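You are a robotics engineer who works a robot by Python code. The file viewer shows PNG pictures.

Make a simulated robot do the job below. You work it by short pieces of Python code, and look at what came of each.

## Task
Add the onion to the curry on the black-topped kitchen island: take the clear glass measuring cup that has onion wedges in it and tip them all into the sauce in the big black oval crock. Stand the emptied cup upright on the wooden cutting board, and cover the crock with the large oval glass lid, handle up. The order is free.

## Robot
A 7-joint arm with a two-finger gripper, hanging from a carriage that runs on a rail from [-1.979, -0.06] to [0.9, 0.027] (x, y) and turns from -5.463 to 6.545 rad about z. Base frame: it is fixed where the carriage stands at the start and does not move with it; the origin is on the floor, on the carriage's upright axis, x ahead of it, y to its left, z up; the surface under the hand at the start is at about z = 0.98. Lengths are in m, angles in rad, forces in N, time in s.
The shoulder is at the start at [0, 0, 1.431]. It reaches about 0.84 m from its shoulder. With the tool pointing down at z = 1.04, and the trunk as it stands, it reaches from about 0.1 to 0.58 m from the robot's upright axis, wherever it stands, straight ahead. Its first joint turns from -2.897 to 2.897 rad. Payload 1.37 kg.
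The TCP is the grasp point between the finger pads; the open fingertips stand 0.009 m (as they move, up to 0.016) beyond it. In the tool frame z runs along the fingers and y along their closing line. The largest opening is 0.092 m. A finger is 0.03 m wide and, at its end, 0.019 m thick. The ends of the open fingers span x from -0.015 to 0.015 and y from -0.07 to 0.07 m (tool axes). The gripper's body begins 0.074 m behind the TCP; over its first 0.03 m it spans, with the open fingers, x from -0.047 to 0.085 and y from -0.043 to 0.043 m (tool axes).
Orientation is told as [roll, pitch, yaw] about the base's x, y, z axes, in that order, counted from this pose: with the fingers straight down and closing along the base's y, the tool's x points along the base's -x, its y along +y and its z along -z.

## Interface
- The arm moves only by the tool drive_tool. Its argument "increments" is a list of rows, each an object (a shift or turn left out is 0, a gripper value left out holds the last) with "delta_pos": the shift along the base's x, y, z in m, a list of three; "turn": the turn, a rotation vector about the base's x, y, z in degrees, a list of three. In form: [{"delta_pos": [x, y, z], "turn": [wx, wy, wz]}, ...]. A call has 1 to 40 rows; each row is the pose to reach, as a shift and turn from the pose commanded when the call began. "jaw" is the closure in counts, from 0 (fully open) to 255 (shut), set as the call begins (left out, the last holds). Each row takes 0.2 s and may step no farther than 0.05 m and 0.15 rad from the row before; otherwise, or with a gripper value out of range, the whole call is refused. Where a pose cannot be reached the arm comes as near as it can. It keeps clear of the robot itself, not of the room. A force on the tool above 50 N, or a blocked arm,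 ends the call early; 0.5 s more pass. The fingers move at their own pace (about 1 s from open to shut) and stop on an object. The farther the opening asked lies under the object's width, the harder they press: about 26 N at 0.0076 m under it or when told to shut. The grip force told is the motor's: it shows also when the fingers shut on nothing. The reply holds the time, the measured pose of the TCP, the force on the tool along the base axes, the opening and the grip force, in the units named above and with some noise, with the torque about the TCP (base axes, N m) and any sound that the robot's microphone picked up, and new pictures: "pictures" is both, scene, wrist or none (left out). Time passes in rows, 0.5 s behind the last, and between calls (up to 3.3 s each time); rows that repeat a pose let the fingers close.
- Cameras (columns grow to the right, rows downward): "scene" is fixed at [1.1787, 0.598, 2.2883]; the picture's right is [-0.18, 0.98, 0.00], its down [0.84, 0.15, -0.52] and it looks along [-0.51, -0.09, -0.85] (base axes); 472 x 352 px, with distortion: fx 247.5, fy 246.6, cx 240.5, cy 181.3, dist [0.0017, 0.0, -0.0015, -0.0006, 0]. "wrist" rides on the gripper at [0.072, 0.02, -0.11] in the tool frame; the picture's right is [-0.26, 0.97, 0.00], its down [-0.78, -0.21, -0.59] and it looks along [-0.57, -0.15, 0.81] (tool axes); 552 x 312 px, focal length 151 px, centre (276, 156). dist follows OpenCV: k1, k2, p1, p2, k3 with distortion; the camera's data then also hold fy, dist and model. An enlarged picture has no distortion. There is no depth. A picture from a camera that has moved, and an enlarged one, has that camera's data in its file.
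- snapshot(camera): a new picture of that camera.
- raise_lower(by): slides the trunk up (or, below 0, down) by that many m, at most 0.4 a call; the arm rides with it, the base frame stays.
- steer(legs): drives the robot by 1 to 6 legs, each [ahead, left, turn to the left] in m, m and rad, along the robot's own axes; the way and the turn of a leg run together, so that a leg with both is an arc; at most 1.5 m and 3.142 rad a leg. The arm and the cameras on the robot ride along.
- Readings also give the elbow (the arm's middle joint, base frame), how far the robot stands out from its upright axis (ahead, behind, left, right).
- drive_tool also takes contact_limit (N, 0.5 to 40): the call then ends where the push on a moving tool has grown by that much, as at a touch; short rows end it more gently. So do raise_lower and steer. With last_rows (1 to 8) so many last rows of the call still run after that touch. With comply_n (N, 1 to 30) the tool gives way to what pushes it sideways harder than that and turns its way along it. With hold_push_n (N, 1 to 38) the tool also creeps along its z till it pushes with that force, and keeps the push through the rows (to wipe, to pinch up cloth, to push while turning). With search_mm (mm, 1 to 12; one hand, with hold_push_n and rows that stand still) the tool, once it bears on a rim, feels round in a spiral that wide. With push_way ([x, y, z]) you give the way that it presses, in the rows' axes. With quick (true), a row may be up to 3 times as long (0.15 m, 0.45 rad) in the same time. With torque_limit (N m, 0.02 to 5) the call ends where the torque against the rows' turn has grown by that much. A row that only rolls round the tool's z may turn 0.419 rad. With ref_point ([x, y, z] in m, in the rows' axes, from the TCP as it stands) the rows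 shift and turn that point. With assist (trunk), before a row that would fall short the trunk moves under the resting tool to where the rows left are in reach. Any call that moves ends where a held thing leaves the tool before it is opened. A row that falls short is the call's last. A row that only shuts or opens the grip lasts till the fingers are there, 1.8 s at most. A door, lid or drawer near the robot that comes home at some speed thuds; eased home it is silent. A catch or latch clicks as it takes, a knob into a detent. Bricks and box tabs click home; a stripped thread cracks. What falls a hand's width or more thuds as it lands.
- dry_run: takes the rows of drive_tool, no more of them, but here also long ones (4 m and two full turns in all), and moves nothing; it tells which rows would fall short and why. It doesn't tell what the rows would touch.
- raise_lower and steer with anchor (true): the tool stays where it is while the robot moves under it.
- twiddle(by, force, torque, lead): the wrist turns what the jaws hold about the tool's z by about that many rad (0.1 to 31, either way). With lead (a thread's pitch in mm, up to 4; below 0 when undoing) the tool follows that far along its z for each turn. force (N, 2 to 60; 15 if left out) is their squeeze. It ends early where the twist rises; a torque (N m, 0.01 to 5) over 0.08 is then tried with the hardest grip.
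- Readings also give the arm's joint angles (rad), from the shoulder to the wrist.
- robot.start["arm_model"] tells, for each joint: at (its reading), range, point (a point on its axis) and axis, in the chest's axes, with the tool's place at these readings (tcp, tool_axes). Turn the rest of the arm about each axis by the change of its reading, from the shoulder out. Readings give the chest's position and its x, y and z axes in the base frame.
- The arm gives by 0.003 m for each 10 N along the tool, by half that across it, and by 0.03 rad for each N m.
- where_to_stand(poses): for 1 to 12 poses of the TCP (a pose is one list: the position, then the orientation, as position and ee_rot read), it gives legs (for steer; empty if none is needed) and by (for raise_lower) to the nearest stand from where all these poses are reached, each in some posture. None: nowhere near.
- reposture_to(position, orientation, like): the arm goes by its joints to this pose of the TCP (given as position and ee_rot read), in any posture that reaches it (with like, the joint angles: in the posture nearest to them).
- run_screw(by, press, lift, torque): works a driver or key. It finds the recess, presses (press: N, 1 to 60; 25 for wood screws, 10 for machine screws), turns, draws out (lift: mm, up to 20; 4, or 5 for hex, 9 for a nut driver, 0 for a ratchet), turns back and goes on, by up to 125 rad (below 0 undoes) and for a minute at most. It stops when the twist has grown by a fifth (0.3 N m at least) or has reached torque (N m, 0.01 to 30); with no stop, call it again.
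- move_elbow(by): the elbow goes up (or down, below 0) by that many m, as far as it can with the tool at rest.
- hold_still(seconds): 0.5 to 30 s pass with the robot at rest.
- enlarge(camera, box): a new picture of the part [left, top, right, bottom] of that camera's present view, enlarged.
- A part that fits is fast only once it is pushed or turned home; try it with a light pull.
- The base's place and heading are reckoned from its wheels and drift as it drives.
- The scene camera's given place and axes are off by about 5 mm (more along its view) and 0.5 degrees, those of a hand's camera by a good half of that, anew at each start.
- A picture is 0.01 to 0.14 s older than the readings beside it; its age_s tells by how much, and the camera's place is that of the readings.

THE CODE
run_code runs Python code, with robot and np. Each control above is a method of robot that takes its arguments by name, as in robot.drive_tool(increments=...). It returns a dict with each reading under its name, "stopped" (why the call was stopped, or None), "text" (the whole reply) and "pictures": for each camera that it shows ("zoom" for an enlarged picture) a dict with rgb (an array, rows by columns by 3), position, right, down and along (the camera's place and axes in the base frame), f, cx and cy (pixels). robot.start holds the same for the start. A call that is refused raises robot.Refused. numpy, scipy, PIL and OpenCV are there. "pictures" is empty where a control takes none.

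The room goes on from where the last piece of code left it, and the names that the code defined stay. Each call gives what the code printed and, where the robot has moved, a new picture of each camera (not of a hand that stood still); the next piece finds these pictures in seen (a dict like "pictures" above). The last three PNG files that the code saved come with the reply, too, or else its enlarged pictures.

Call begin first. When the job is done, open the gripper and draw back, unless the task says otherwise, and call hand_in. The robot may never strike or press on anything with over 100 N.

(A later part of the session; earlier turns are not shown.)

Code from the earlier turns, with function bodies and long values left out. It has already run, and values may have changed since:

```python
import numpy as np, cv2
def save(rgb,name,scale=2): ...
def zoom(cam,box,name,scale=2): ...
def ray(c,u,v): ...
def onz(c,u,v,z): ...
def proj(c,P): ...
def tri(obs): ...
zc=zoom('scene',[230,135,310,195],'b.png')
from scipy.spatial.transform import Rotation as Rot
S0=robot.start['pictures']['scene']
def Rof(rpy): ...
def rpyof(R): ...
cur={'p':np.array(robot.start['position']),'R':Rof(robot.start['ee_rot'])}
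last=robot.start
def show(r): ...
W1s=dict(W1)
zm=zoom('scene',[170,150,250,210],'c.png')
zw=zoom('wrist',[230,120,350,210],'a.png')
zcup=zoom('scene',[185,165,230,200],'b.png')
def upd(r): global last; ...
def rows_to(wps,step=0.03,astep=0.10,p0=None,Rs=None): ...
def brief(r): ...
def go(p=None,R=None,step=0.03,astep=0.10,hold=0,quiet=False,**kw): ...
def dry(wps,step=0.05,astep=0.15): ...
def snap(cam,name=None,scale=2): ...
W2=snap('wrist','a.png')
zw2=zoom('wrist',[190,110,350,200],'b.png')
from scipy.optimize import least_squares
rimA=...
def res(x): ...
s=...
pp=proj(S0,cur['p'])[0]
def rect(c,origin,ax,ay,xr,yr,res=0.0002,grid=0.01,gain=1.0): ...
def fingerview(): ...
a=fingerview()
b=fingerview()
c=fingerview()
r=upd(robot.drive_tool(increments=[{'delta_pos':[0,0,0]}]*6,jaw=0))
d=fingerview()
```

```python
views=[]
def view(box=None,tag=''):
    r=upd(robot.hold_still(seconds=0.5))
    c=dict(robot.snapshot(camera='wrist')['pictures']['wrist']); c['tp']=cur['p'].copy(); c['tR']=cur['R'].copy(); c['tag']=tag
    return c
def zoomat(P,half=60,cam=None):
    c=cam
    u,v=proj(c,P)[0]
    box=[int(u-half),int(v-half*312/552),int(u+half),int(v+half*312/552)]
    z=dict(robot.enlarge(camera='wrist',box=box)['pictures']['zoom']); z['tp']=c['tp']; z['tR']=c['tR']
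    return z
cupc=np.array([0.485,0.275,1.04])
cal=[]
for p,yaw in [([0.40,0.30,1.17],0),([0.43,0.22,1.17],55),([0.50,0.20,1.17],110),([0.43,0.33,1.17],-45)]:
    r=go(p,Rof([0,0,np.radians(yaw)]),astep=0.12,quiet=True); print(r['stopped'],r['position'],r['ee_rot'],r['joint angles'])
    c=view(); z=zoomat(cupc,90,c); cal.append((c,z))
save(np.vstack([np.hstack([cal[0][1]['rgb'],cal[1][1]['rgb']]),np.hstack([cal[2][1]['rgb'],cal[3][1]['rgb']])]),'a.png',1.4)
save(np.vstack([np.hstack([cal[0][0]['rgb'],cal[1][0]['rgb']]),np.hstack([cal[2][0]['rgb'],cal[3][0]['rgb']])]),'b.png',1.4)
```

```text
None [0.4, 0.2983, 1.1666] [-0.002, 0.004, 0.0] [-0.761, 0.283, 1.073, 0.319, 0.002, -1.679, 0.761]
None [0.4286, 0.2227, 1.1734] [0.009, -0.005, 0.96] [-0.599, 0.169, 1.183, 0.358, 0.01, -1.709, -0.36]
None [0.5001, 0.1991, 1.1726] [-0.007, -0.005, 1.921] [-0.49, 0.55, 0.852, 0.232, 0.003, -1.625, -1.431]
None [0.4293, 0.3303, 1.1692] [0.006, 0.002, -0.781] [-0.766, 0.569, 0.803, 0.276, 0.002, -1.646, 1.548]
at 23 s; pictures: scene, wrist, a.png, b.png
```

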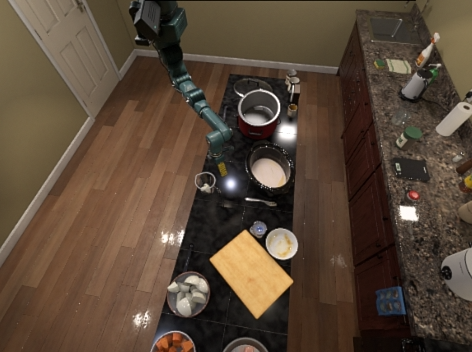

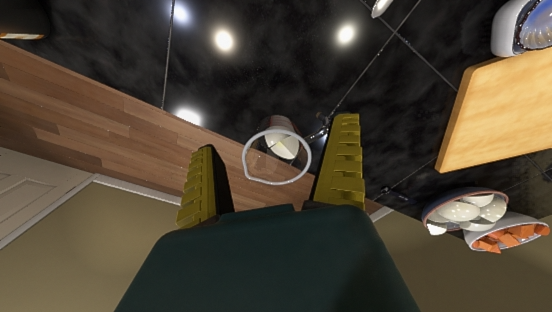

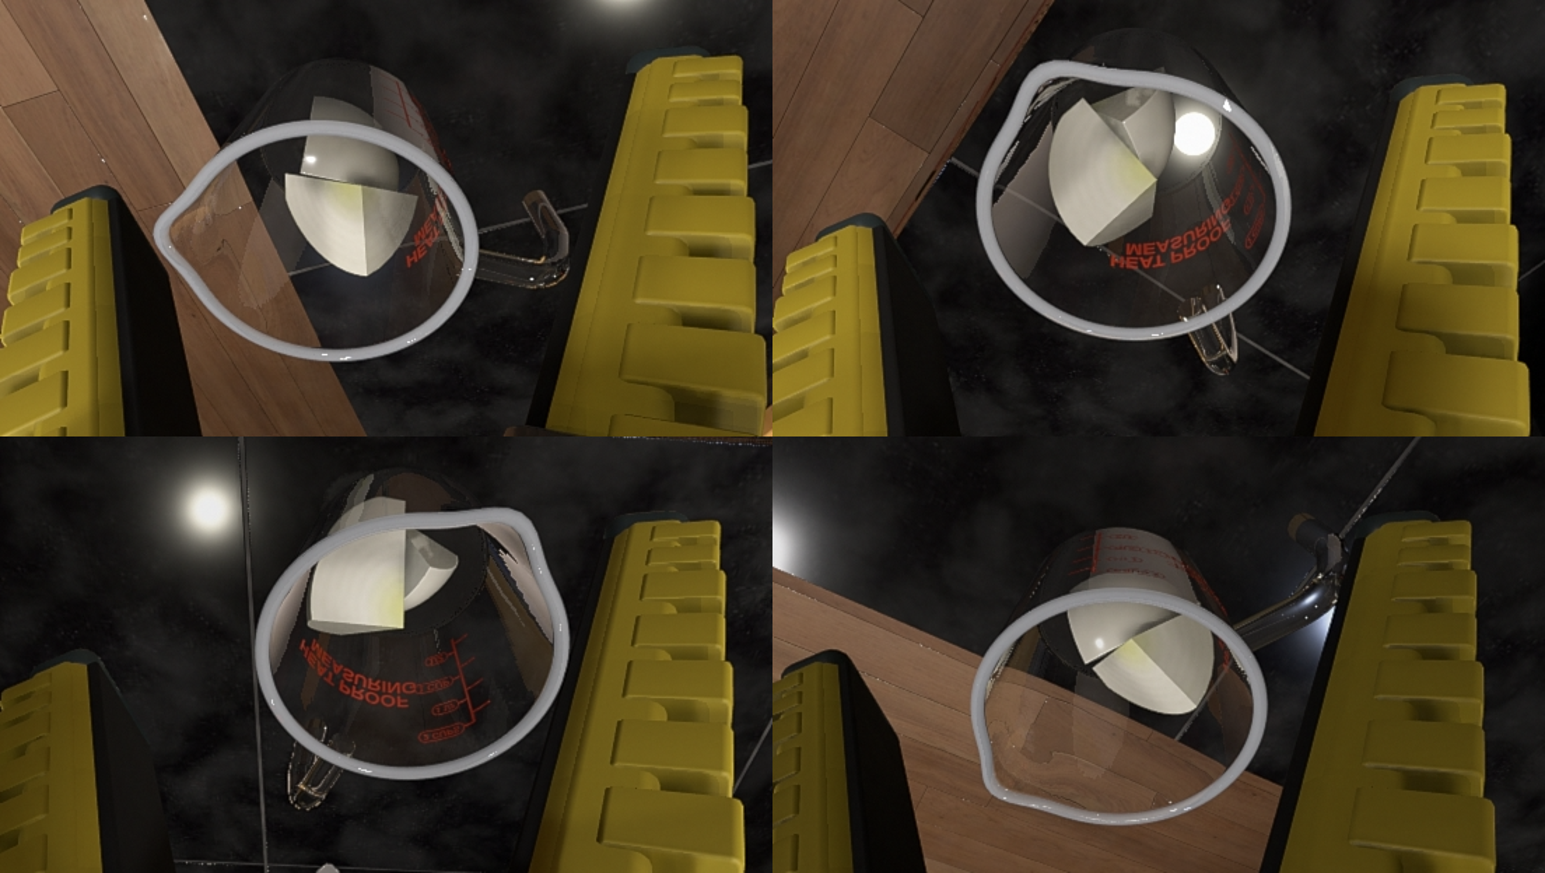

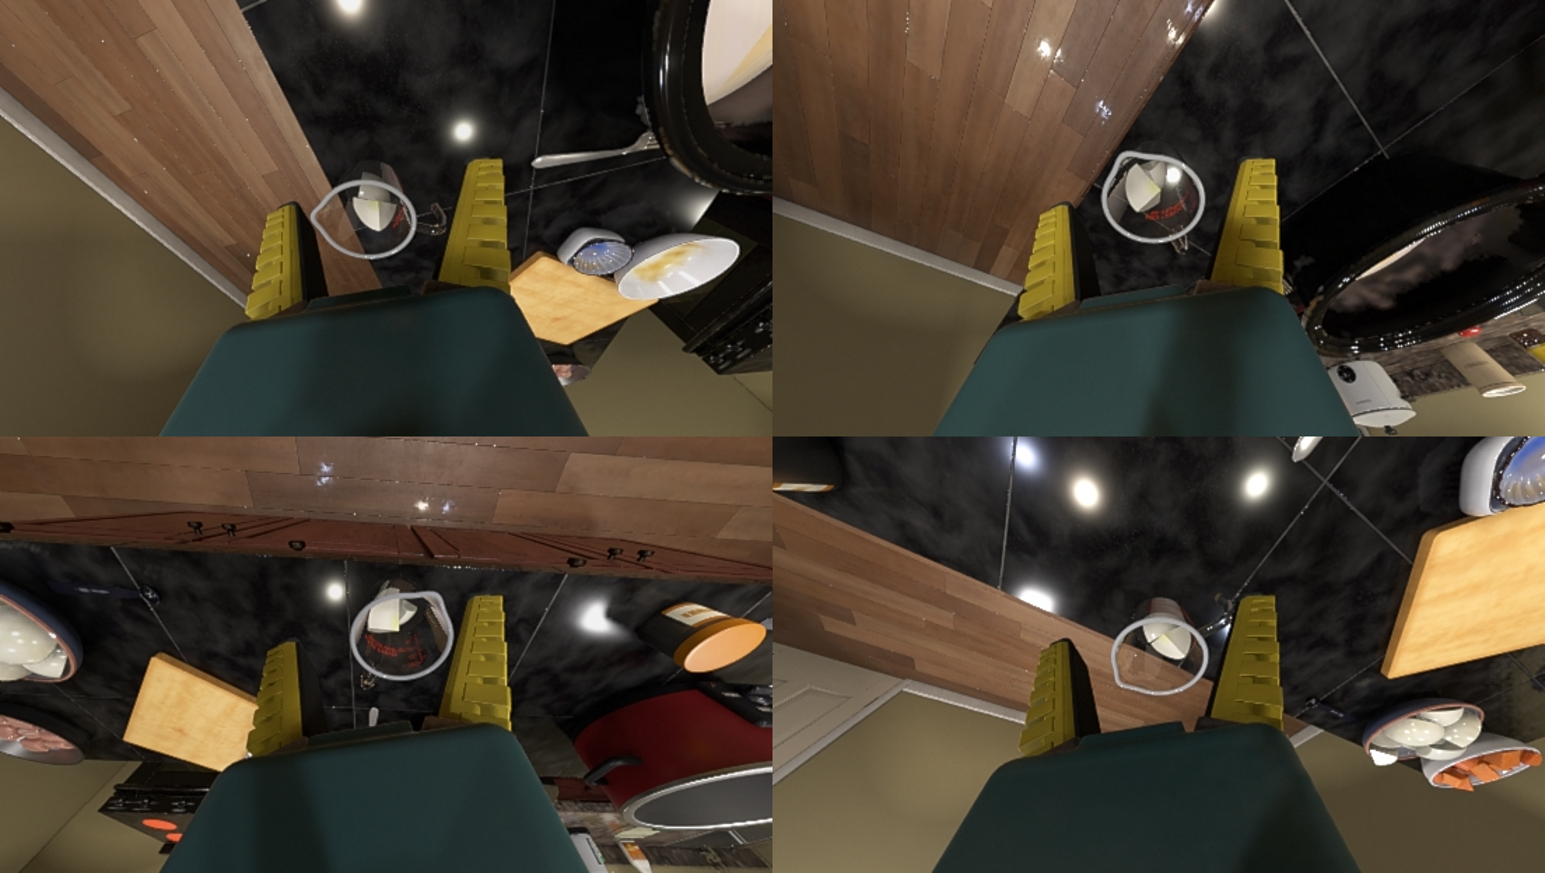

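```python
def pan(i,u,v,s=1.4): 
    return ((u+0.5)/s-0.5-552*(i%2),(v+0.5)/s-0.5-312*(i//2))
rimpts={0:[(330,128),(390,140),(440,180),(468,230),(468,280),(440,322),(390,347),(340,355),(280,346),(260,137)],
1:[(1170,81),(1230,107),(1270,152),(1283,210),(1268,268),(1225,311),(1160,333),(1090,326),(1030,293),(993,247)],
2:[(400,522),(340,539),(290,577),(264,640),(275,700),(320,750),(400,773),(470,760),(525,722)],
3:[(1120,596),(1190,606),(1240,645),(1259,705),(1240,765),(1195,803),(1130,819),(1060,604),(1005,640)]}
from scipy.ndimage import map_coordinates
def refine_band(rgb,pts,L=9):
    g=rgb.min(2).astype(float); pts=np.array(pts); c=pts.mean(0); out=[]
    for p in pts:
        d=(p-c)/np.linalg.norm(p-c); t=np.arange(-L,L+.01,0.25)
        val=map_coordinates(g,[p[1]+t*d[1],p[0]+t*d[0]],order=1)
        m=val>0.72*np.median(val[abs(t)<1.5])
        i0=i1=len(t)//2
        while i0>0 and m[i0-1]: i0-=1
        while i1<len(t)-1 and m[i1+1]: i1+=1
        if i0==0 or i1==len(t)-1: continue
        out.append(p+d*(t[i0]+t[i1])/2)
    return out
RIM=[(cal[i][1],refine_band(cal[i][1]['rgb'],[pan(i,*p) for p in rimpts[i]])) for i in range(4)]
print([len(a[1]) for a in RIM])
PTS={'apex':[(cal[i][1],*pan(i,*p)) for i,p in enumerate([(362,184),(1157,180),(403,628),(1132,640)])],
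'B':[(cal[i][1],*pan(i,*p)) for i,p in [(0,(367,276)),(1,(1087,246)),(3,(1196,708))]],
'C':[(cal[i][1],*pan(i,*p)) for i,p in [(0,(286,174)),(1,(1086,98))]],
'D':[(cal[i][1],*pan(i,*p)) for i,p in [(0,(417,196)),(1,(1152,218)),(2,(308,626))]],
'gx':[(cal[0][0],*pan(0,535,190)),(cal[3][0],*pan(3,1324,481)),(W1s,771,298)],
'ge':[(cal[2][0],*pan(2,568,575)),(cal[3][0],*pan(3,1001,588)),(W1s,437,102),(W2,361,94)]}
WC=np.zeros(6)
def wfix(c,x=None):
    x=WC if x is None else x
    B=np.array([c['right'],c['down'],c['along']]).T
    u,_,vt=np.linalg.svd(B); B=u@vt
    B2=B@Rot.from_rotvec(x[3:6]).as_matrix()
    d=dict(c); d['position']=np.array(c['position'])+B@x[:3]; d['right'],d['down'],d['along']=B2.T
    return d
def resid(x,verbose=False):
    out=list(x[:3]/0.003*0.0005)+list(x[3:6]/0.005*0.0005)
    for c,pts in RIM:
        cc=wfix(c,x)
        for u,v in pts:
            P=onz(cc,u,v,x[8]); out.append(np.hypot(P[0]-x[6],P[1]-x[7])-x[9])
    for k,obs in PTS.items():
        ob=[(wfix(c,x),u,v) for c,u,v in obs]; X,e=tri(ob)
        if verbose: print(k,X.round(4),np.round(np.array(e)*1000,1))
        for c,u,v in ob:
            p,d=ray(c,u,v); out+=list(np.cross(d,X-p)*(0.5 if k[0]=='g' else 1))
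    return np.array(out)
x0=np.r_[np.zeros(6),0.476,0.255,1.07,0.056]
print(np.std(resid(x0,True)))
s=least_squares(resid,x0); print(s.x.round(4),np.std(s.fun)); resid(s.x,True)
WC=s.x[:6].copy()
```

```text
[10, 10, 6, 6]
apex [0.4766 0.2673 1.0222] [2.6 1.5 3.3 2.2]
B [0.515  0.258  1.0388] [1.2 2.4 1.6]
C [0.477  0.2247 0.9925] [1.3 1.3]
D [0.517  0.2906 0.9836] [8.3 5.2 8.7]
gx [0.5406 0.499  0.9806] [1.7 2.4 1.9]
ge [0.2453 0.1868 0.9712] [1.2 3.5 1.7 2.8]
0.002105530627898381
[ 0.0024  0.0077  0.0011 -0.0133  0.0076 -0.0106  0.4765  0.2589  1.0899
  0.0535] 0.001090363184378033
apex [0.4763 0.2701 1.0449] [1.1 0.8 0.9 1.4]
B [0.513  0.2629 1.0609] [0.8 0.1 0.7]
C [0.4779 0.2318 1.0161] [0.3 0.3]
D [0.513  0.2929 1.0087] [5.3 5.4 5.5]
gx [0.5328 0.4864 1.0083] [2.2 0.8 1.8]
ge [0.2605 0.1913 0.9941] [2.2 2.2 0.8 1. ]
at 23 s; pictures: none, as the robot has not moved
```

```python
PTS['D']=PTS['D'][:2]
def resid(x,verbose=False):
    out=list(x[:3]/0.003)+list(x[3:6]/0.005)
    for c,pts in RIM:
        cc=wfix(c,x)
        for u,v in pts:
            P=onz(cc,u,v,x[8]); out.append((np.hypot(P[0]-x[6],P[1]-x[7])-x[9])/np.linalg.norm(P-cc['position'])/0.006)
    for k,obs in PTS.items():
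        ob=[(wfix(c,x),u,v) for c,u,v in obs]; X,e=tri(ob)
        if verbose: print(k,X.round(4),np.round(np.array(e)*1000,1))
        for c,u,v in ob:
            p,d=ray(c,u,v); out+=list(np.cross(d,X-p)/np.linalg.norm(X-p)/0.005)
    return np.array(out)
s=least_squares(resid,x0,loss='soft_l1'); print(s.x.round(4),np.std(s.fun)); resid(s.x,True)
print(np.round(s.fun[6:40],1))
WC=s.x[:6].copy()
for c,z in cal:
    print((c['tR'].T@(np.array(c['position'])-c['tp'])).round(4),(c['tR'].T@np.array(c['along'])).round(4), (c['tR'].T@(wfix(c)['position']-c['tp'])).round(4))
```

```text
[ 3.6000e-03  1.0000e-03  5.0000e-04 -2.5000e-03 -2.0000e-04 -3.5000e-03
  4.7620e-01  2.5760e-01  1.0741e+00  5.6200e-02] 0.3700391108513922
apex [0.4761 0.2694 1.026 ] [1.  0.7 0.4 1. ]
B [0.515  0.2612 1.0424] [0.7 0.3 0.5]
C [0.4766 0.2283 0.9964] [0.1 0.1]
D [0.502  0.2895 1.0047] [1. 1.]
gx [0.5407 0.4992 0.9838] [1.6 0.7 1.4]
ge [0.2484 0.1885 0.9745] [1.9 2.4 1.1 1.2]
[-0.  -0.1 -0.3 -0.4 -0.6 -0.6 -0.7 -0.6 -0.3  0.2 -0.  -0.1  0.2  0.4
  0.5  0.5  0.5  0.4  0.3  0.2  0.4  0.2  0.  -0.1 -0.1 -0.1 -0.1  0.2
  0.1  0.  -0.1 -0.3 -0.  -0.6]
[ 0.0713  0.0191 -0.1093] [-0.5684 -0.1546  0.8081] [ 0.0693  0.0222 -0.1095]
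[ 0.0732  0.0191 -0.1114] [-0.5688 -0.1539  0.808 ] [ 0.0712  0.0223 -0.1115]
[ 0.0743  0.0191 -0.1108] [-0.5701 -0.1529  0.8073] [ 0.0723  0.0222 -0.1109]
[ 0.0717  0.0192 -0.1099] [-0.5697 -0.154   0.8072] [ 0.0697  0.0224 -0.1101]
at 23 s; pictures: none, as the robot has not moved
```

```python
Z=[wfix(z) for c,z in cal]
print('spout',tri([(Z[0],*pan(0,161,233)),(Z[1],*pan(1,1043,70)),(Z[2],*pan(2,519,518)),(Z[3],*pan(3,994,791))]))
print('hend',tri([(Z[0],*pan(0,534,199)),(Z[3],*pan(3,1302,525))]))
C0=np.array([0.4762,0.2576,0])
print('bend1',onz(Z[1],*pan(1,1222,362),1.058),'bend2',onz(Z[2],*pan(2,303,797),1.058))
ims=[]
for i in (1,2):
    ims.append(rect(Z[i],[0,0,1.06],[1,0,0],[0,1,0],(0.45,0.57),(0.28,0.38),gain=2))
ang=np.radians(63.5); er=np.array([np.cos(ang),np.sin(ang),0])
im2=[rect(Z[i],C0,er,[0,0,1],(0.02,0.14),(0.98,1.09),gain=2) for i in (0,3)]
save(np.vstack([np.hstack(ims),np.hstack(im2)]),'a.png',1)
```

```text
spout (array([0.44883897, 0.19752678, 1.07378377]), [0.0006952670315068598, 0.0004377283832941668, 0.0009040719030389099, 0.00037890550315883916])
hend (array([0.51938064, 0.34519542, 1.00190921]), [1.1103632934848437e-05, 1.1103632934856602e-05])
bend1 [0.51908612 0.3468771  1.058     ] bend2 [0.51638127 0.34805812 1.058     ]
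at 23 s; pictures: a.png
```

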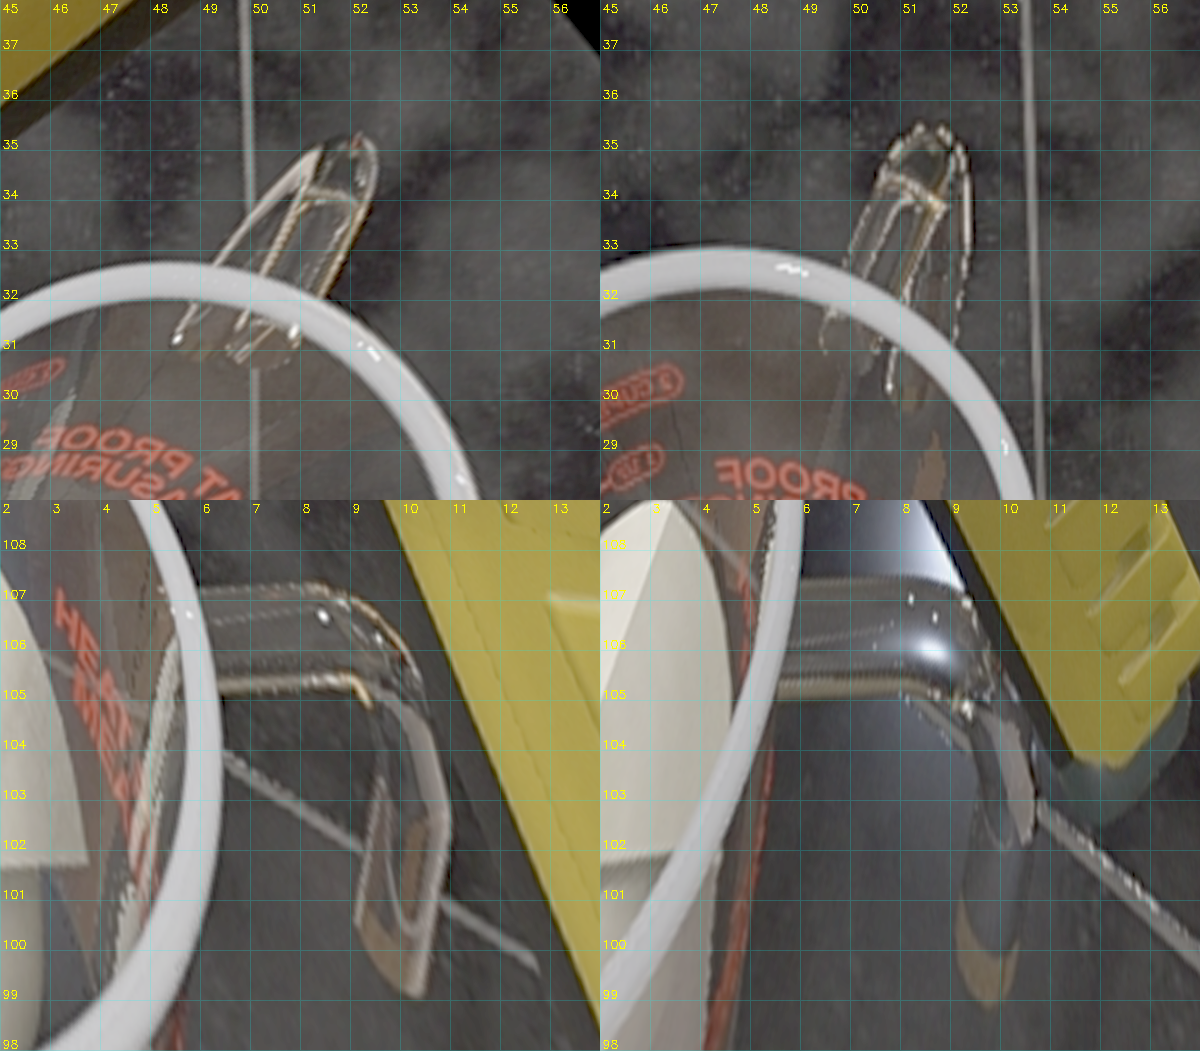

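```python
SP=[(zcup,482,407,[0.4761,0.2694,1.026]),(zcup,250,208,[0.4488,0.1975,1.0738]),(zm,876,653,[0.5407,0.4992,0.979]),(zm,420,98,[0.2484,0.1885,0.979])]
def sres(x):
    out=list(x[:3]/0.006)+list(x[3:6]/0.009)
    for c,u,v,X in SP:
        p,d=ray(wfix(c,x),u,v); out+=list(np.cross(d,np.array(X)-p)/0.003)
    c,pts=rimA[0]
    for u,v in pts:
        P=onz(wfix(c,x),u,v,1.0745); out.append((np.hypot(P[0]-0.4762,P[1]-0.2576)-0.056)/0.002)
    return np.array(out)
s=least_squares(sres,np.zeros(6)); SC=s.x.copy(); print(SC.round(4),s.fun.round(1))
def sfix(c): return wfix(c,SC)
r=go([0.40,0.30,1.24],Rof([0,0,0]),astep=0.12)
r=upd(robot.steer(legs=[[0.40,0.012,0]])); brief(r)
r=upd(robot.steer(legs=[[0,0,1.57]],anchor=True)); brief(r)
```

```text
[-0.001   0.      0.0018  0.0052 -0.002  -0.0041] [-0.2  0.   0.3  0.6 -0.2 -0.5  0.2 -0.2 -0.   0.1 -0.  -0.  -1.1  1.4
  0.4  0.1  0.7 -0.3  0.5 -0.2 -0.4  0.1 -0.4 -0.3 -0.1 -0.1 -0.6 -0.1]
position: [0.3997, 0.2989, 1.2402] | ee_rot: [0.004, -0.003, 0.005] | ft_force: [0.5, 0.2, -0.4] | moment: [0.02, -0.03, 0.02] | width: 0.0919 | grip_force: 0.0 | joint angles: [-0.764, 0.314, 1.154, 0.433, 0.0, -1.894, 0.759] | elbow: [0.1473, 0.1436, 1.4033] | trunk travel left (down, up): [-0.652, 0.008] | robot x, y, heading: [0.0002, -0.0019, -0.003] | chest position: [-0.001, -0.0004, 1.5318]
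position: [0.8075, 0.3118, 1.2413] | ee_rot: [0.003, -0.001, 0.003] | ft_force: [-1.2, 0.3, 0.6] | moment: [0.0, -0.05, -0.01] | width: 0.0919 | grip_force: 0.0 | joint angles: [-0.763, 0.319, 1.148, 0.429, 0.0, -1.894, 0.761] | elbow: [0.5585, 0.1532, 1.4042] | trunk travel left (down, up): [-0.652, 0.008] | robot x, y, heading: [0.4071, 0.0145, 0.003] | chest position: [0.409, 0.012, 1.5325]
position: [0.8133, 0.3055, 1.2406] | ee_rot: [0.003, 0.001, -0.012] | ft_force: [-0.5, 0.0, -0.1] | moment: [0.0, 0.0, 0.02] | width: 0.0919 | grip_force: 0.0 | joint angles: [0.806, 0.323, 1.093, 0.49, 0.002, -1.908, 0.761] | elbow: [0.562, 0.1543, 1.4026] | trunk travel left (down, up): [-0.657, 0.003] | robot x, y, heading: [0.4049, 0.0111, 1.557] | chest position: [0.4086, 0.0125, 1.5377]
at 40 s; pictures: scene, wrist
```

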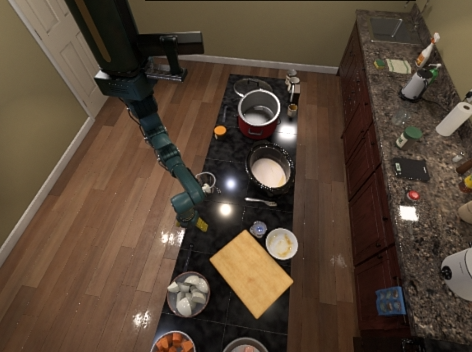

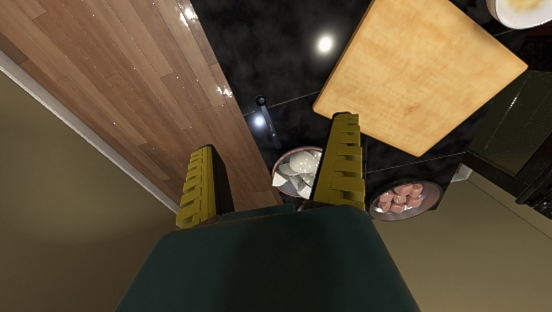

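```python
VB=view()
ck=[]
for p,yaw in [([0.55,0.45,1.27],120),([0.38,0.56,1.26],90),([0.26,0.50,1.26],50)]:
    r=go(p,Rof([0,0,np.radians(yaw)]),astep=0.12,quiet=True); print(r['stopped'],r['position'],r['ee_rot'],r['joint angles'])
    c=view(); ck.append(c)
for i,n in enumerate('abc'):
    im=(255*(ck[i]['rgb']/255.)**(1/1.6)).astype(np.uint8); save(im,n+'.png',2)
```

```text
None [0.5492, 0.4503, 1.2708] [-0.003, 0.005, 2.097] [0.161, 0.099, 1.424, 0.433, -0.005, -1.957, -0.707]
None [0.3801, 0.5602, 1.2591] [0.002, -0.001, 1.565] [-0.18, 0.688, 0.929, 0.19, 0.0, -1.805, 0.168]
None [0.2589, 0.4997, 1.2619] [-0.003, 0.001, 0.874] [-0.435, 0.435, 1.173, 0.304, -0.002, -1.915, 1.115]
at 50 s; pictures: scene, wrist, a.png, b.png, c.png
```

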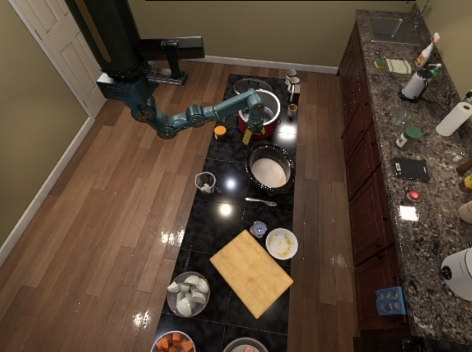

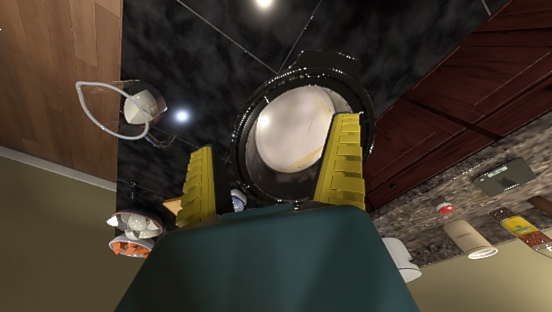

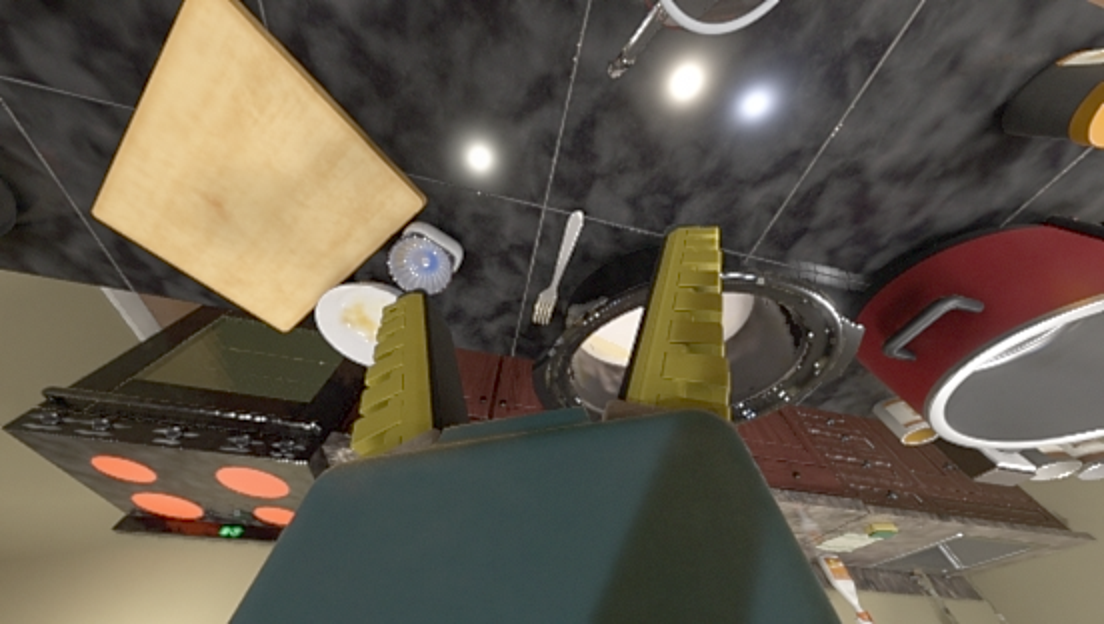

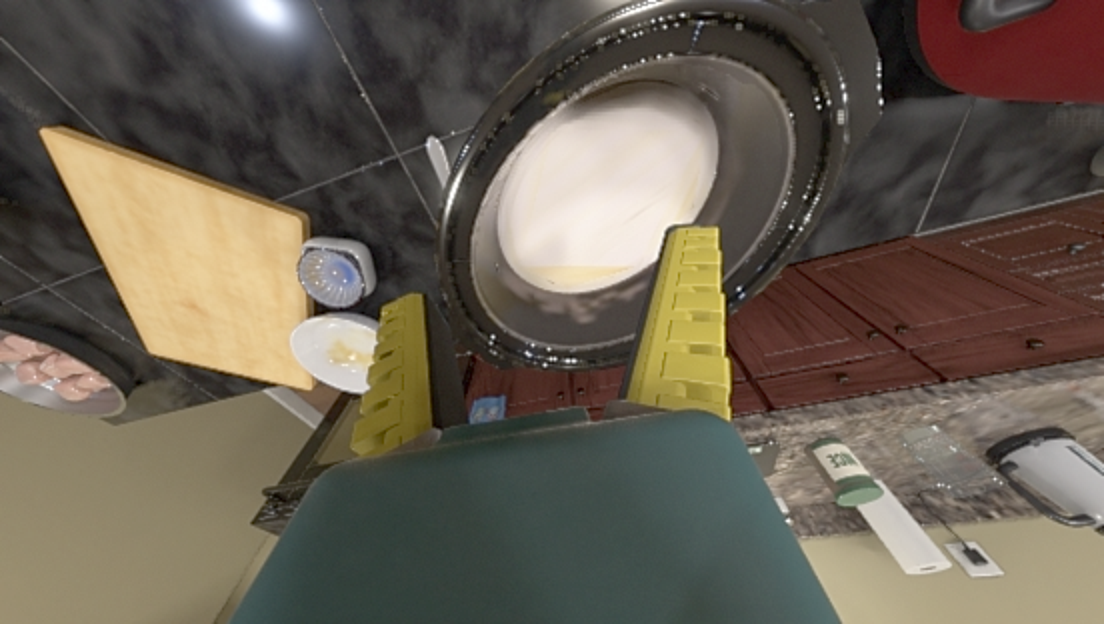

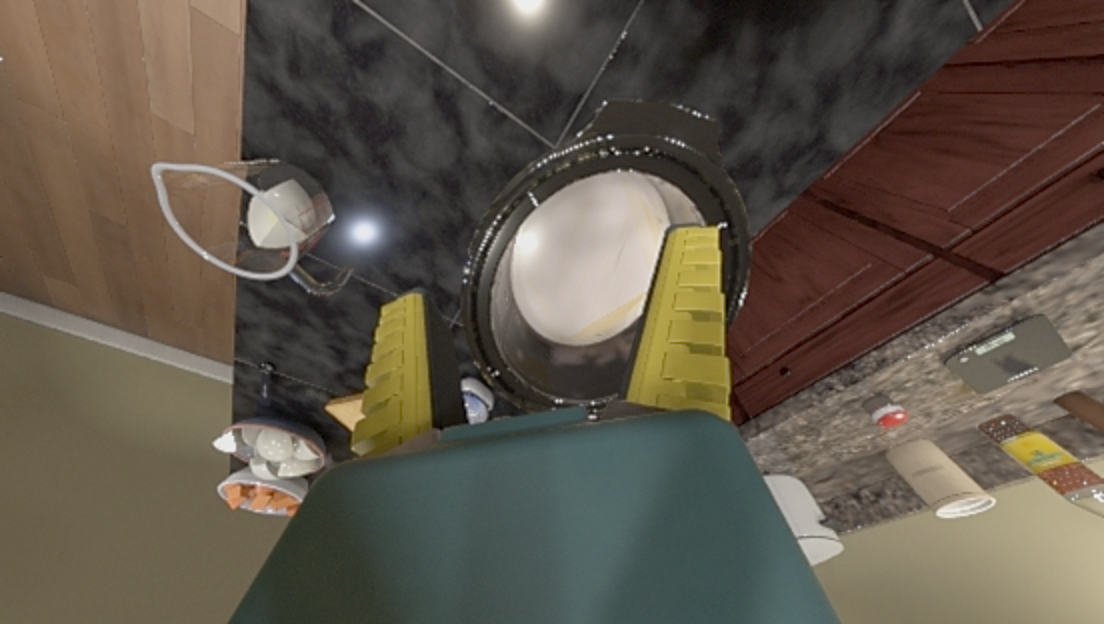

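```python
def sc2(c): d=dict(c); d['scale']=2; return d
A,B,C=[wfix(sc2(c)) for c in ck]; ZC=sfix(zc)
def fitell(obs,x0):
    def f(x):
        out=[]
        for c,pts in obs:
            for u,v in pts:
                P=onz(c,u,v,x[2])-[x[0],x[1],0]
                a=P[0]*np.cos(x[5])+P[1]*np.sin(x[5]); b=-P[0]*np.sin(x[5])+P[1]*np.cos(x[5])
                rr=np.hypot(a/x[3],b/x[4]); out.append((rr-1)*np.hypot(a,b)/rr)
        return np.array(out)
    s=least_squares(f,x0,loss='soft_l1',f_scale=0.002); print(s.x[:5].round(4),np.degrees(s.x[5]).round(1),'rms',np.std(s.fun).round(4)); return s
inn=[(B,[(700,56),(640,62),(580,90),(520,138),(485,195),(471,260),(490,315),(530,338),(590,343),(750,72),(787,115),(793,170),(770,230),(735,272)]),
(C,[(620,170),(570,183),(525,218),(497,270),(492,320),(510,372),(550,398),(590,402),(670,182),(703,215)]),
(A,[(571,368),(590,330),(640,305),(750,293),(797,325),(780,368),(740,395)]),
(ZC,[(420,139),(500,155),(580,195),(650,270),(700,360),(708,440),(690,520),(650,570),(580,603),(510,613),(430,595),(360,555),(290,480),(252,400),(245,300),(275,210),(340,155)])]
x0=[0.39,0.63,1.11,0.14,0.1,0.5]
s=fitell(inn,x0); fitell(inn[:3],x0)
out=[(B,[(441,215),(470,130),(530,60),(600,15),(790,12),(835,60),(848,125),(830,195),(790,260),(600,369),(520,364),(460,320)]),
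(C,[(620,135),(560,148),(500,190),(470,250),(462,310),(480,365),(690,145),(735,190),(749,250),(740,305)]),
(ZC,[(178,325),(200,220),(260,140),(420,88),(520,100),(620,155),(710,245),(765,370),(768,460),(735,555),(640,632),(520,654),(400,630),(300,570),(220,470)])]
fitell(out,x0); fitell(out[:2],x0)
sau=[(B,[(640,81),(700,100),(717,150),(700,205),(600,288),(550,292),(510,262),(498,210),(520,150),(570,105)]),(C,[(560,340),(520,305),(511,260),(535,205),(620,332)]),(ZC,[(400,274),(480,288),(560,335),(625,415),(652,500),(330,292),(275,345)])]
fitell(sau,[0.39,0.63,1.03,0.14,0.1,0.5])
print('gx',tri([(A,545,207),(B,399,155),(C,451,324)]))
V=wfix(VB); S=sfix(S0)
print('board', tri([(A,426,200),(B,305,218),(S,245,229)]),tri([(A,93,213),(B,148,351),(S,257,318),(V,419,157)]),tri([(A,286,332),(B,311,390),(S,293,281),(V,527,66)]),tri([(B,40,130),(V,313,108),(S,209,259)]),sep='\n')
```

```text
[0.3321 0.6099 1.1104 0.146  0.1131] 25.4 rms 0.0044
[0.3333 0.609  1.1085 0.1471 0.1124] 23.2 rms 0.0044
[0.3324 0.61   1.1214 0.1739 0.1417] 27.2 rms 0.0015
[0.3331 0.6101 1.1199 0.175  0.1417] 26.6 rms 0.0015
[0.3324 0.6098 1.0092 0.1345 0.1037] 25.7 rms 0.0026
gx (array([0.54442648, 0.49904487, 0.98416219]), [0.0004883864528682682, 0.0013882194657453707, 0.0010496986085096398])
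board
(array([0.69170455, 0.52982367, 0.99176542]), [0.0022727578903323454, 0.0011990983752255143, 0.0013064337693032397])
(array([1.10515216, 0.65480445, 0.99714964]), [0.0014648089708802624, 0.005440796564292216, 0.005361304090413443, 0.0020398891602793003])
(array([0.91365325, 0.80789814, 0.99609869]), [0.0012760744665487886, 0.002509887900339822, 0.0016591286364886903, 0.00021008759841922454])
(array([0.88437005, 0.37898446, 0.99734236]), [0.0018869560189111899, 0.003450889737004412, 0.0022997958546385187])
at 50 s; pictures: none, as the robot has not moved
```

```python
AM=robot.start['arm_model']; QA=np.array(AM['at']); RG=np.array(AM['range']); PT=np.array(AM['point']); AX=np.array(AM['axis']); AX/=np.linalg.norm(AX,axis=1)[:,None]
T0=np.array(AM['tcp']); TA=np.array(AM['tool_axes']).T
def rotm(a,t):
    K=np.array([[0,-a[2],a[1]],[a[2],0,-a[0]],[-a[1],a[0],0]]); return np.eye(3)+np.sin(t)*K+(1-np.cos(t))*K@K
def fk(q,ch,hd):
    R=rotm([0,0,1],hd); t=np.array(ch,float); pts=[];axs=[]
    for i in range(7):
        pts.append(R@PT[i]+t); axs.append(R@AX[i])
        Ri=rotm(AX[i],q[i]-QA[i]); t=t+R@(PT[i]-Ri@PT[i]); R=R@Ri
    return R@T0+t,R@TA,np.array(pts),np.array(axs)
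def ik(p,R,q0,ch,hd,it=60):
    q=np.array(q0,float); mid=RG.mean(1); half=(RG[:,1]-RG[:,0])/2
    for k in range(it):
        pp,RR,pts,axs=fk(q,ch,hd)
        e=np.r_[p-pp,0.3*Rot.from_matrix(R@RR.T).as_rotvec()]
        J=np.vstack([np.cross(axs,pp-pts).T,0.3*axs.T])
        Jp=J.T@np.linalg.inv(J@J.T+1e-4*np.eye(6))
        dq=Jp@e
        if k<it-10: dq+=(np.eye(7)-Jp@J)@(-0.15*((q-mid)/half)**3)
        dq*=min(1,0.4/np.abs(dq).max()); q=np.clip(q+dq,RG[:,0],RG[:,1])
    return q,np.linalg.norm(e)
def marg(q): return np.minimum(q-RG[:,0],RG[:,1]-q).min()
p,R,_,_=fk(last['joint angles'],last['chest position'],last['robot x, y, heading'][2]); print(p,cur['p'],rpyof(R),last['ee_rot'])
def Rside(az,slant):
    az=np.radians(az); s=np.radians(slant)
    z=np.array([np.cos(az)*np.cos(s),np.sin(az)*np.cos(s),-np.sin(s)]); x=np.array([np.cos(az)*np.sin(s),np.sin(az)*np.sin(s),np.cos(s)])
    return np.array([x,np.cross(z,x),z]).T
def Rpour(az,slant,th):
    a=np.radians(az); return rotm([np.cos(a),np.sin(a),0],-np.radians(th))@Rside(az,slant)
print(Rpour(90,12,90).round(2))
G=np.array([0.519,0.3474,1.033]); RGr=Rside(154.5,12)
rng=np.random.default_rng(0)
for xr in (0.6,0.75,0.88):
  for zc_ in (1.3,1.45):
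    ch=[xr,0.03*xr,zc_]; sols=[]
    for k in range(14):
        q,e=ik(G,RGr,rng.uniform(RG[:,0],RG[:,1]),ch,1.57)
        if e<1e-3 and not any(abs(q-s)[[0,4,5,6]].max()<0.6 for s in sols): sols.append(q)
    for q in sols: print(xr,zc_,q.round(2),marg(q).round(2))
```

```text
[0.25669087 0.49825282 1.26108474] [0.2579 0.5005 1.2607] [-3.65379791e-03 -3.96455063e-04  8.75331296e-01] [-0.003, -0.003, 0.871]
[[-0.98  0.    0.21]
 [ 0.21 -0.    0.98]
 [ 0.    1.   -0.  ]]
0.6 1.3 [ 0.5  -0.29  0.23  1.84 -1.76  1.67 -1.37] 0.34
0.6 1.3 [ 0.41 -0.7   0.87  1.87  1.37 -1.63  2.03] 0.37
0.6 1.45 [ 0.51 -0.27  0.17  1.38 -1.79  1.57 -1.87] 0.44
0.6 1.45 [ 0.41 -0.53  0.61  1.53  1.36 -1.54  1.61] 0.46
0.75 1.3 [-0.29 -0.66  0.62  2.09  0.98 -1.06  2.29] 0.47
0.75 1.3 [-0.06 -0.41  0.28  1.91 -1.91  1.14 -1.23] 0.66
0.75 1.45 [-0.23 -0.47  0.29  1.82  1.26 -0.94  1.82] 0.68
0.75 1.45 [-0.14 -0.35  0.13  1.48 -1.61  0.96 -1.8 ] 0.59
0.88 1.3 [-0.81 -0.68  0.96  1.64  0.52 -0.64  2.64] 0.36
0.88 1.3 [-0.51 -0.42  0.57  1.61 -2.13  0.73 -1.02] 0.73
0.88 1.45 [-0.73 -0.52  0.72  1.37  1.08 -0.44  2.02] 0.63
0.88 1.45 [-0.65 -0.2   0.14  1.34 -1.46  0.47 -1.81] 0.59
at 50 s; pictures: none, as the robot has not moved
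```

```python
CK=np.array([0.3325,0.610,0]); 
def interp(wps,step=0.04,astep=0.15):
    out=[wps[0]]
    for (p0,R0_),(p1,R1) in zip(wps[:-1],wps[1:]):
        w=Rot.from_matrix(R1@R0_.T).as_rotvec(); n=max(1,int(np.ceil(max(np.linalg.norm(p1-p0)/step,np.linalg.norm(w)/astep))))
        out+=[(p0+(p1-p0)*t,Rot.from_rotvec(w*t).as_matrix()@R0_) for t in np.arange(1,n+1)/n]
    return out
SL=12
path=[(G-0.08*RGr[:,2],RGr),(G,RGr),(G+[0,0,0.21],RGr),(np.array([0.42,0.65,1.25]),Rpour(116,SL,0)),(np.array([0.37,0.63,1.28]),Rpour(116,SL,60)),(CK+[0,0,1.26],Rpour(116,SL,130)),(np.array([0.42,0.62,1.28]),Rpour(116,SL,50)),(np.array([0.5,0.55,1.25]),Rpour(110,SL,0)),(np.array([0.967,0.53,1.2]),Rside(60,SL)),(np.array([0.967,0.53,1.051]),Rside(60,SL))]
for xr in (0.6,0.7):
  for zc_ in (1.35,1.45):
    for q0 in ([0.41,-0.53,0.61,1.53,1.36,-1.54,1.61],[0.51,-0.27,0.17,1.38,-1.79,1.57,-1.87]):
        ch=[xr,0.03*xr,zc_]; q,e=ik(*path[0],q0,ch,1.57); print(xr,zc_)
        for a,b in zip(path[:-1],path[1:]):
            me=0;mm=9;mj=0
            for p,R in interp([a,b]):
                qn,e=ik(p,R,q,ch,1.57,it=16); mj=max(mj,abs(qn-q).max()); q=qn; me=max(me,e); mm=min(mm,marg(q))
            print('   ',q.round(2),round(me,3),round(mm,2),round(mj,2))
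```

```text
0.6 1.35
    [ 0.41 -0.61  0.68  1.85  1.36 -1.61  1.92] 0.0 0.1 0.16
    [ 0.43 -0.61  1.13  2.02  1.43 -1.73  2.53] 0.0 0.28 0.1
    [-0.33  0.13  1.02  1.04  0.17 -0.84  3.  ] 0.0 0.0 0.18
    [-0.53  0.22  0.8   1.17 -0.38 -0.76  2.4 ] 0.0 0.0 0.09
    [-0.59  0.28  0.39  1.32 -0.81 -0.41  1.61] 0.0 0.61 0.09
    [-0.44  0.32  0.46  1.6  -0.18 -0.95  2.38] 0.0 0.62 0.09
    [-0.26 -0.08  0.74  1.82  0.1  -1.12  3.  ] 0.024 0.0 0.12
    [ 0.53  0.01  0.87  1.25  0.01 -0.77  3.  ] 0.04 0.0 0.08
    [ 0.53 -0.02  0.64  1.11  0.01 -0.36  3.  ] 0.04 0.0 0.11
0.6 1.35
    [ 0.5  -0.31  0.21  1.71 -1.78  1.64 -1.54] 0.0 0.08 0.15
    [ 0.48 -0.17  0.6   1.91 -1.69  1.74 -0.82] 0.0 0.26 0.12
    [-0.07  0.26  0.75  1.12 -2.64  0.85 -0.43] 0.0 0.23 0.16
    [-0.26 -0.04  1.44  0.65 -2.86  0.58 -1.08] 0.083 0.0 0.18
    [-0.39 -0.13  1.61  0.12 -2.41 -0.14 -3.  ] 0.586 0.0 1.29
    [-0.45 -0.35  1.66  0.22 -0.56 -0.42 -3.  ] 0.375 0.0 0.47
    [-0.26 -0.28  1.06  1.6   0.1  -1.02 -3.  ] 0.331 0.0 0.31
    [ 0.53  0.22  0.44  1.57  0.   -0.87 -3.  ] 0.062 0.0 0.11
    [ 0.53  0.14  0.28  1.38  0.01 -0.43 -3.  ] 0.044 0.0 0.11
0.6 1.45
    [ 0.41 -0.47  0.48  1.62  1.36 -1.55  1.64] 0.0 0.16 0.15
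    [ 0.41 -0.63  0.85  2.03  1.39 -1.68  2.24] 0.0 0.33 0.11
    [-0.32  0.02  0.95  0.98  0.23 -0.6   2.93] 0.0 0.08 0.21
    [-0.53  0.16  0.58  1.19 -0.52 -0.53  2.57] 0.0 0.08 0.12
    [-0.48  0.39 -0.05  1.34 -1.67 -0.18  2.53] 0.0 0.41 0.21
    [-0.44  0.22  0.3   1.59 -0.22 -0.68  2.45] 0.0 0.42 0.23
    [-0.26 -0.15  0.49  1.85  0.12 -0.84  3.  ] 0.013 0.0 0.1
    [ 0.53 -0.    0.64  1.25  0.01 -0.52  3.  ] 0.039 0.0 0.1
    [ 0.53  0.05  0.59  0.75  0.14 -0.04  3.  ] 0.039 0.0 0.24
0.6 1.45
    [ 0.51 -0.27  0.16  1.38 -1.79  1.57 -1.87] 0.0 0.14 0.16
    [ 0.5  -0.3   0.41  1.87 -1.74  1.7  -1.17] 0.0 0.31 0.12
    [-0.08  0.21  0.55  1.12 -2.5   0.63 -0.63] 0.0 0.31 0.17
    [-0.26 -0.12  1.66  0.03 -2.86  0.1  -1.19] 0.048 0.0 0.6
    [-0.38 -0.06  0.99  0.65 -2.57 -0.15 -2.84] 0.068 0.0 0.89
    [-0.23 -0.3   1.66  0.03 -1.98  0.07 -2.06] 0.057 0.0 0.3
    [ 0.06 -0.56  1.26  1.12 -2.39  0.6  -0.74] 0.071 0.0 0.38
    [ 0.78 -0.16  1.07  0.7  -2.35  0.35 -0.81] 0.0 0.45 0.13
    [ 0.57  0.36 -0.11  1.06 -0.83  0.07 -2.32] 0.0 0.35 0.78
0.7 1.35
    [-0.03 -0.65  0.56  2.    1.19 -1.21  2.03] 0.0 0.43 0.2
    [-0.07 -0.7   1.1   2.13  1.03 -1.47  2.61] 0.0 0.39 0.11
    [-0.53  0.33  0.78  1.03 -0.11 -0.78  3.  ] 0.069 0.0 0.22
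    [-0.7   0.59  0.29  1.24 -0.63 -0.78  2.61] 0.068 0.0 0.1
    [-0.72  0.58  0.12  1.17 -1.24 -0.45  2.03] 0.0 0.39 0.07
    [-0.63  0.51  0.28  1.48 -0.44 -0.89  2.59] 0.0 0.41 0.09
    [-0.54  0.25  0.27  1.96 -0.21 -1.13  3.  ] 0.081 0.0 0.11
    [ 0.29  0.26  0.07  1.98 -0.27 -0.97  3.  ] 0.103 0.0 0.08
    [ 0.31  0.18 -0.15  1.77 -0.46 -0.48  3.  ] 0.181 0.0 0.13
0.7 1.35
    [ 0.13 -0.4   0.2   1.8  -1.8   1.27 -1.47] 0.0 0.4 0.18
    [ 0.16 -0.31  0.68  1.99 -1.92  1.52 -0.75] 0.0 0.49 0.12
    [-0.28  0.31  0.84  0.94 -2.86  0.75 -0.23] 0.008 0.0 0.19
    [-0.45  0.23  1.66  0.03 -2.86  0.44 -0.71] 0.214 0.0 0.32
    [-0.6   0.19  1.42  0.03 -2.21 -0.36 -3.  ] 0.358 0.0 1.81
    [-0.6   0.05  1.66  0.03 -0.84 -0.41 -3.  ] 0.117 0.0 0.15
    [-0.54 -0.36  1.32  1.22 -0.25 -0.85 -2.94] 0.094 0.0 0.27
    [ 0.3  -0.23  0.98  1.38 -0.31 -0.79 -2.87] 0.0 0.06 0.1
    [ 0.32 -0.3   0.83  1.08 -0.67 -0.32 -2.46] 0.0 0.14 0.18
0.7 1.45
    [ 0.   -0.48  0.3   1.82  1.31 -1.15  1.75] 0.0 0.51 0.18
    [-0.05 -0.7   0.78  2.16  1.09 -1.33  2.35] 0.0 0.41 0.11
    [-0.53  0.27  0.58  1.05 -0.14 -0.55  3.  ] 0.083 0.0 0.3
    [-0.69  0.55  0.07  1.24 -0.84 -0.57  2.88] 0.08 0.0 0.17
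    [-0.64  0.56 -0.01  1.04 -1.9  -0.36  2.76] 0.0 0.12 0.12
    [-0.62  0.4   0.17  1.42 -0.57 -0.64  2.78] 0.0 0.22 0.15
    [-0.54  0.15  0.06  1.95 -0.25 -0.82  3.  ] 0.106 0.0 0.1
    [ 0.3   0.18 -0.08  1.87 -0.36 -0.65  3.  ] 0.144 0.0 0.08
    [ 0.41  0.21 -0.22  1.39 -1.15 -0.09  3.  ] 0.395 0.0 0.38
0.7 1.45
    [ 0.09 -0.34  0.12  1.49 -1.68  1.18 -1.82] 0.0 0.47 0.19
    [ 0.15 -0.41  0.43  1.97 -1.89  1.39 -1.1 ] 0.0 0.58 0.12
    [-0.28  0.25  0.65  0.94 -2.8   0.52 -0.34] 0.0 0.07 0.21
    [-0.6   0.18  1.25  0.05 -1.55 -0.33 -2.61] 0.231 0.0 1.33
    [-0.59  0.24  0.97  0.18 -2.38 -0.43 -3.  ] 0.004 0.0 0.13
    [-0.56 -0.05  1.42  0.17 -1.19 -0.29 -2.81] 0.004 0.0 0.15
    [-0.53 -0.55  1.37  0.99 -0.38 -0.49 -2.76] 0.0 0.13 0.18
    [ 0.31 -0.37  1.01  1.1  -0.51 -0.44 -2.63] 0.0 0.22 0.11
    [ 0.54  0.21 -0.22  1.37 -2.08  0.01 -1.07] 0.002 0.23 0.87
at 50 s; pictures: none, as the robot has not moved
```

```python
def drive_to(x,**kw):
    bx,by,h=last['robot x, y, heading']; d=np.array([x-bx,(x-bx)*0.0302])
    leg=[float(d@[np.cos(h),np.sin(h)]),float(d@[-np.sin(h),np.cos(h)]),0.0]
    r=upd(robot.steer(legs=[leg],**kw)); brief(r); return r
go([0.36,0.42,1.26],Rof([0,0,np.radians(20)]),astep=0.12,quiet=True)
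drive_to(0.71)
def sim(wps,q=None,ch=None,hd=None):
    q=np.array(last['joint angles'] if q is None else q); ch=last['chest position'] if ch is None else ch; hd=last['robot x, y, heading'][2] if hd is None else hd
    p,R,_,_=fk(q,ch,hd); path=[(p,R)]+[(np.array(a,float),b) for a,b in wps]
    for a,b in zip(path[:-1],path[1:]):
        me=0;mm=9;mj=0
        for p,R in interp([a,b]):
            qn,e=ik(p,R,q,ch,hd,it=16); mj=max(mj,abs(qn-q).max()); q=qn; me=max(me,e); mm=min(mm,marg(q))
        print('   ',q.round(2),'err',round(me,3),'marg',round(mm,2),'jump',round(mj,2),'pts',fk(q,ch,hd)[2][3:6].round(2).tolist())
    return q
PH=G-0.10*RGr[:,2]+[0,0,0.15]
sim([(PH,RGr),(G-0.10*RGr[:,2],RGr),(G,RGr)])
dry([(PH,RGr)])
```

```text
position: [0.6608, 0.4334, 1.2602] | ee_rot: [-0.001, 0.004, 0.373] | ft_force: [0.7, 0.4, 0.5] | moment: [0.02, 0.01, -0.01] | width: 0.0919 | grip_force: 0.0 | joint angles: [-0.288, -0.171, 1.597, 0.592, 0.003, -2.019, 1.47] | elbow: [0.6766, 0.1502, 1.3889] | trunk travel left (down, up): [-0.649, 0.011] | robot x, y, heading: [0.7126, 0.0209, 1.553] | chest position: [0.7124, 0.0226, 1.5299]
    [ 0.37 -0.82  0.71  1.95  1.35 -1.57  1.84] err 0.011 marg 0.0 jump 0.18 pts [[0.68, -0.07, 1.26], [0.71, 0.03, 1.26], [0.8, 0.21, 1.25]]
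    [ 0.38 -0.47  0.27  1.64  1.37 -1.5   1.45] err 0.0 marg 0.37 jump 0.11 pts [[0.69, -0.04, 1.23], [0.72, 0.04, 1.18], [0.8, 0.21, 1.1]]
    [-0.04 -0.34  0.21  1.53  1.43 -1.08  1.48] err 0.0 marg 0.51 jump 0.15 pts [[0.71, -0.02, 1.22], [0.71, 0.07, 1.17], [0.72, 0.25, 1.08]]
every row is in reach
at 53 s; pictures: scene, wrist
```

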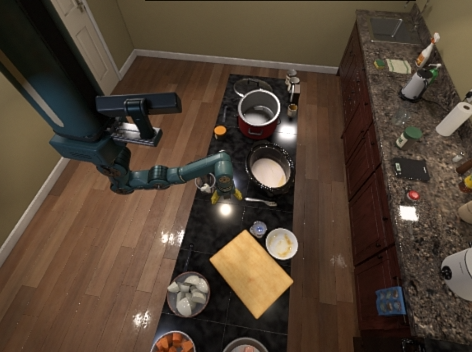

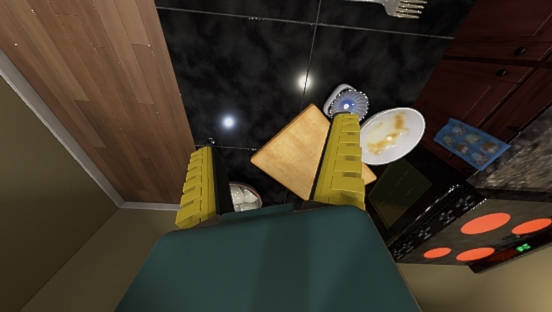

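```python
r=go(PH,RGr,astep=0.10,jaw=0)
c=view(); PG0=c
z=zoomat([0.49,0.29,1.03],100,c); save(z['rgb'],'a.png',2); PG0z=z
zs=zoom('scene',[110,140,270,260],'b.png')
```

```text
position: [0.609, 0.3057, 1.2034] | ee_rot: [-0.025, 1.358, -0.473] | ft_force: [0.1, -0.6, 0.4] | moment: [-0.03, 0.0, 0.01] | width: 0.0919 | grip_force: 0.1 | joint angles: [0.374, -1.182, 1.299, 1.58, 1.353, -1.539, 1.71] | elbow: [0.6782, -0.0608, 1.3054] | trunk travel left (down, up): [-0.649, 0.011] | robot x, y, heading: [0.7124, 0.0238, 1.549] | chest position: [0.7134, 0.0215, 1.5165]
at 58 s; pictures: scene, wrist, a.png, b.png
```

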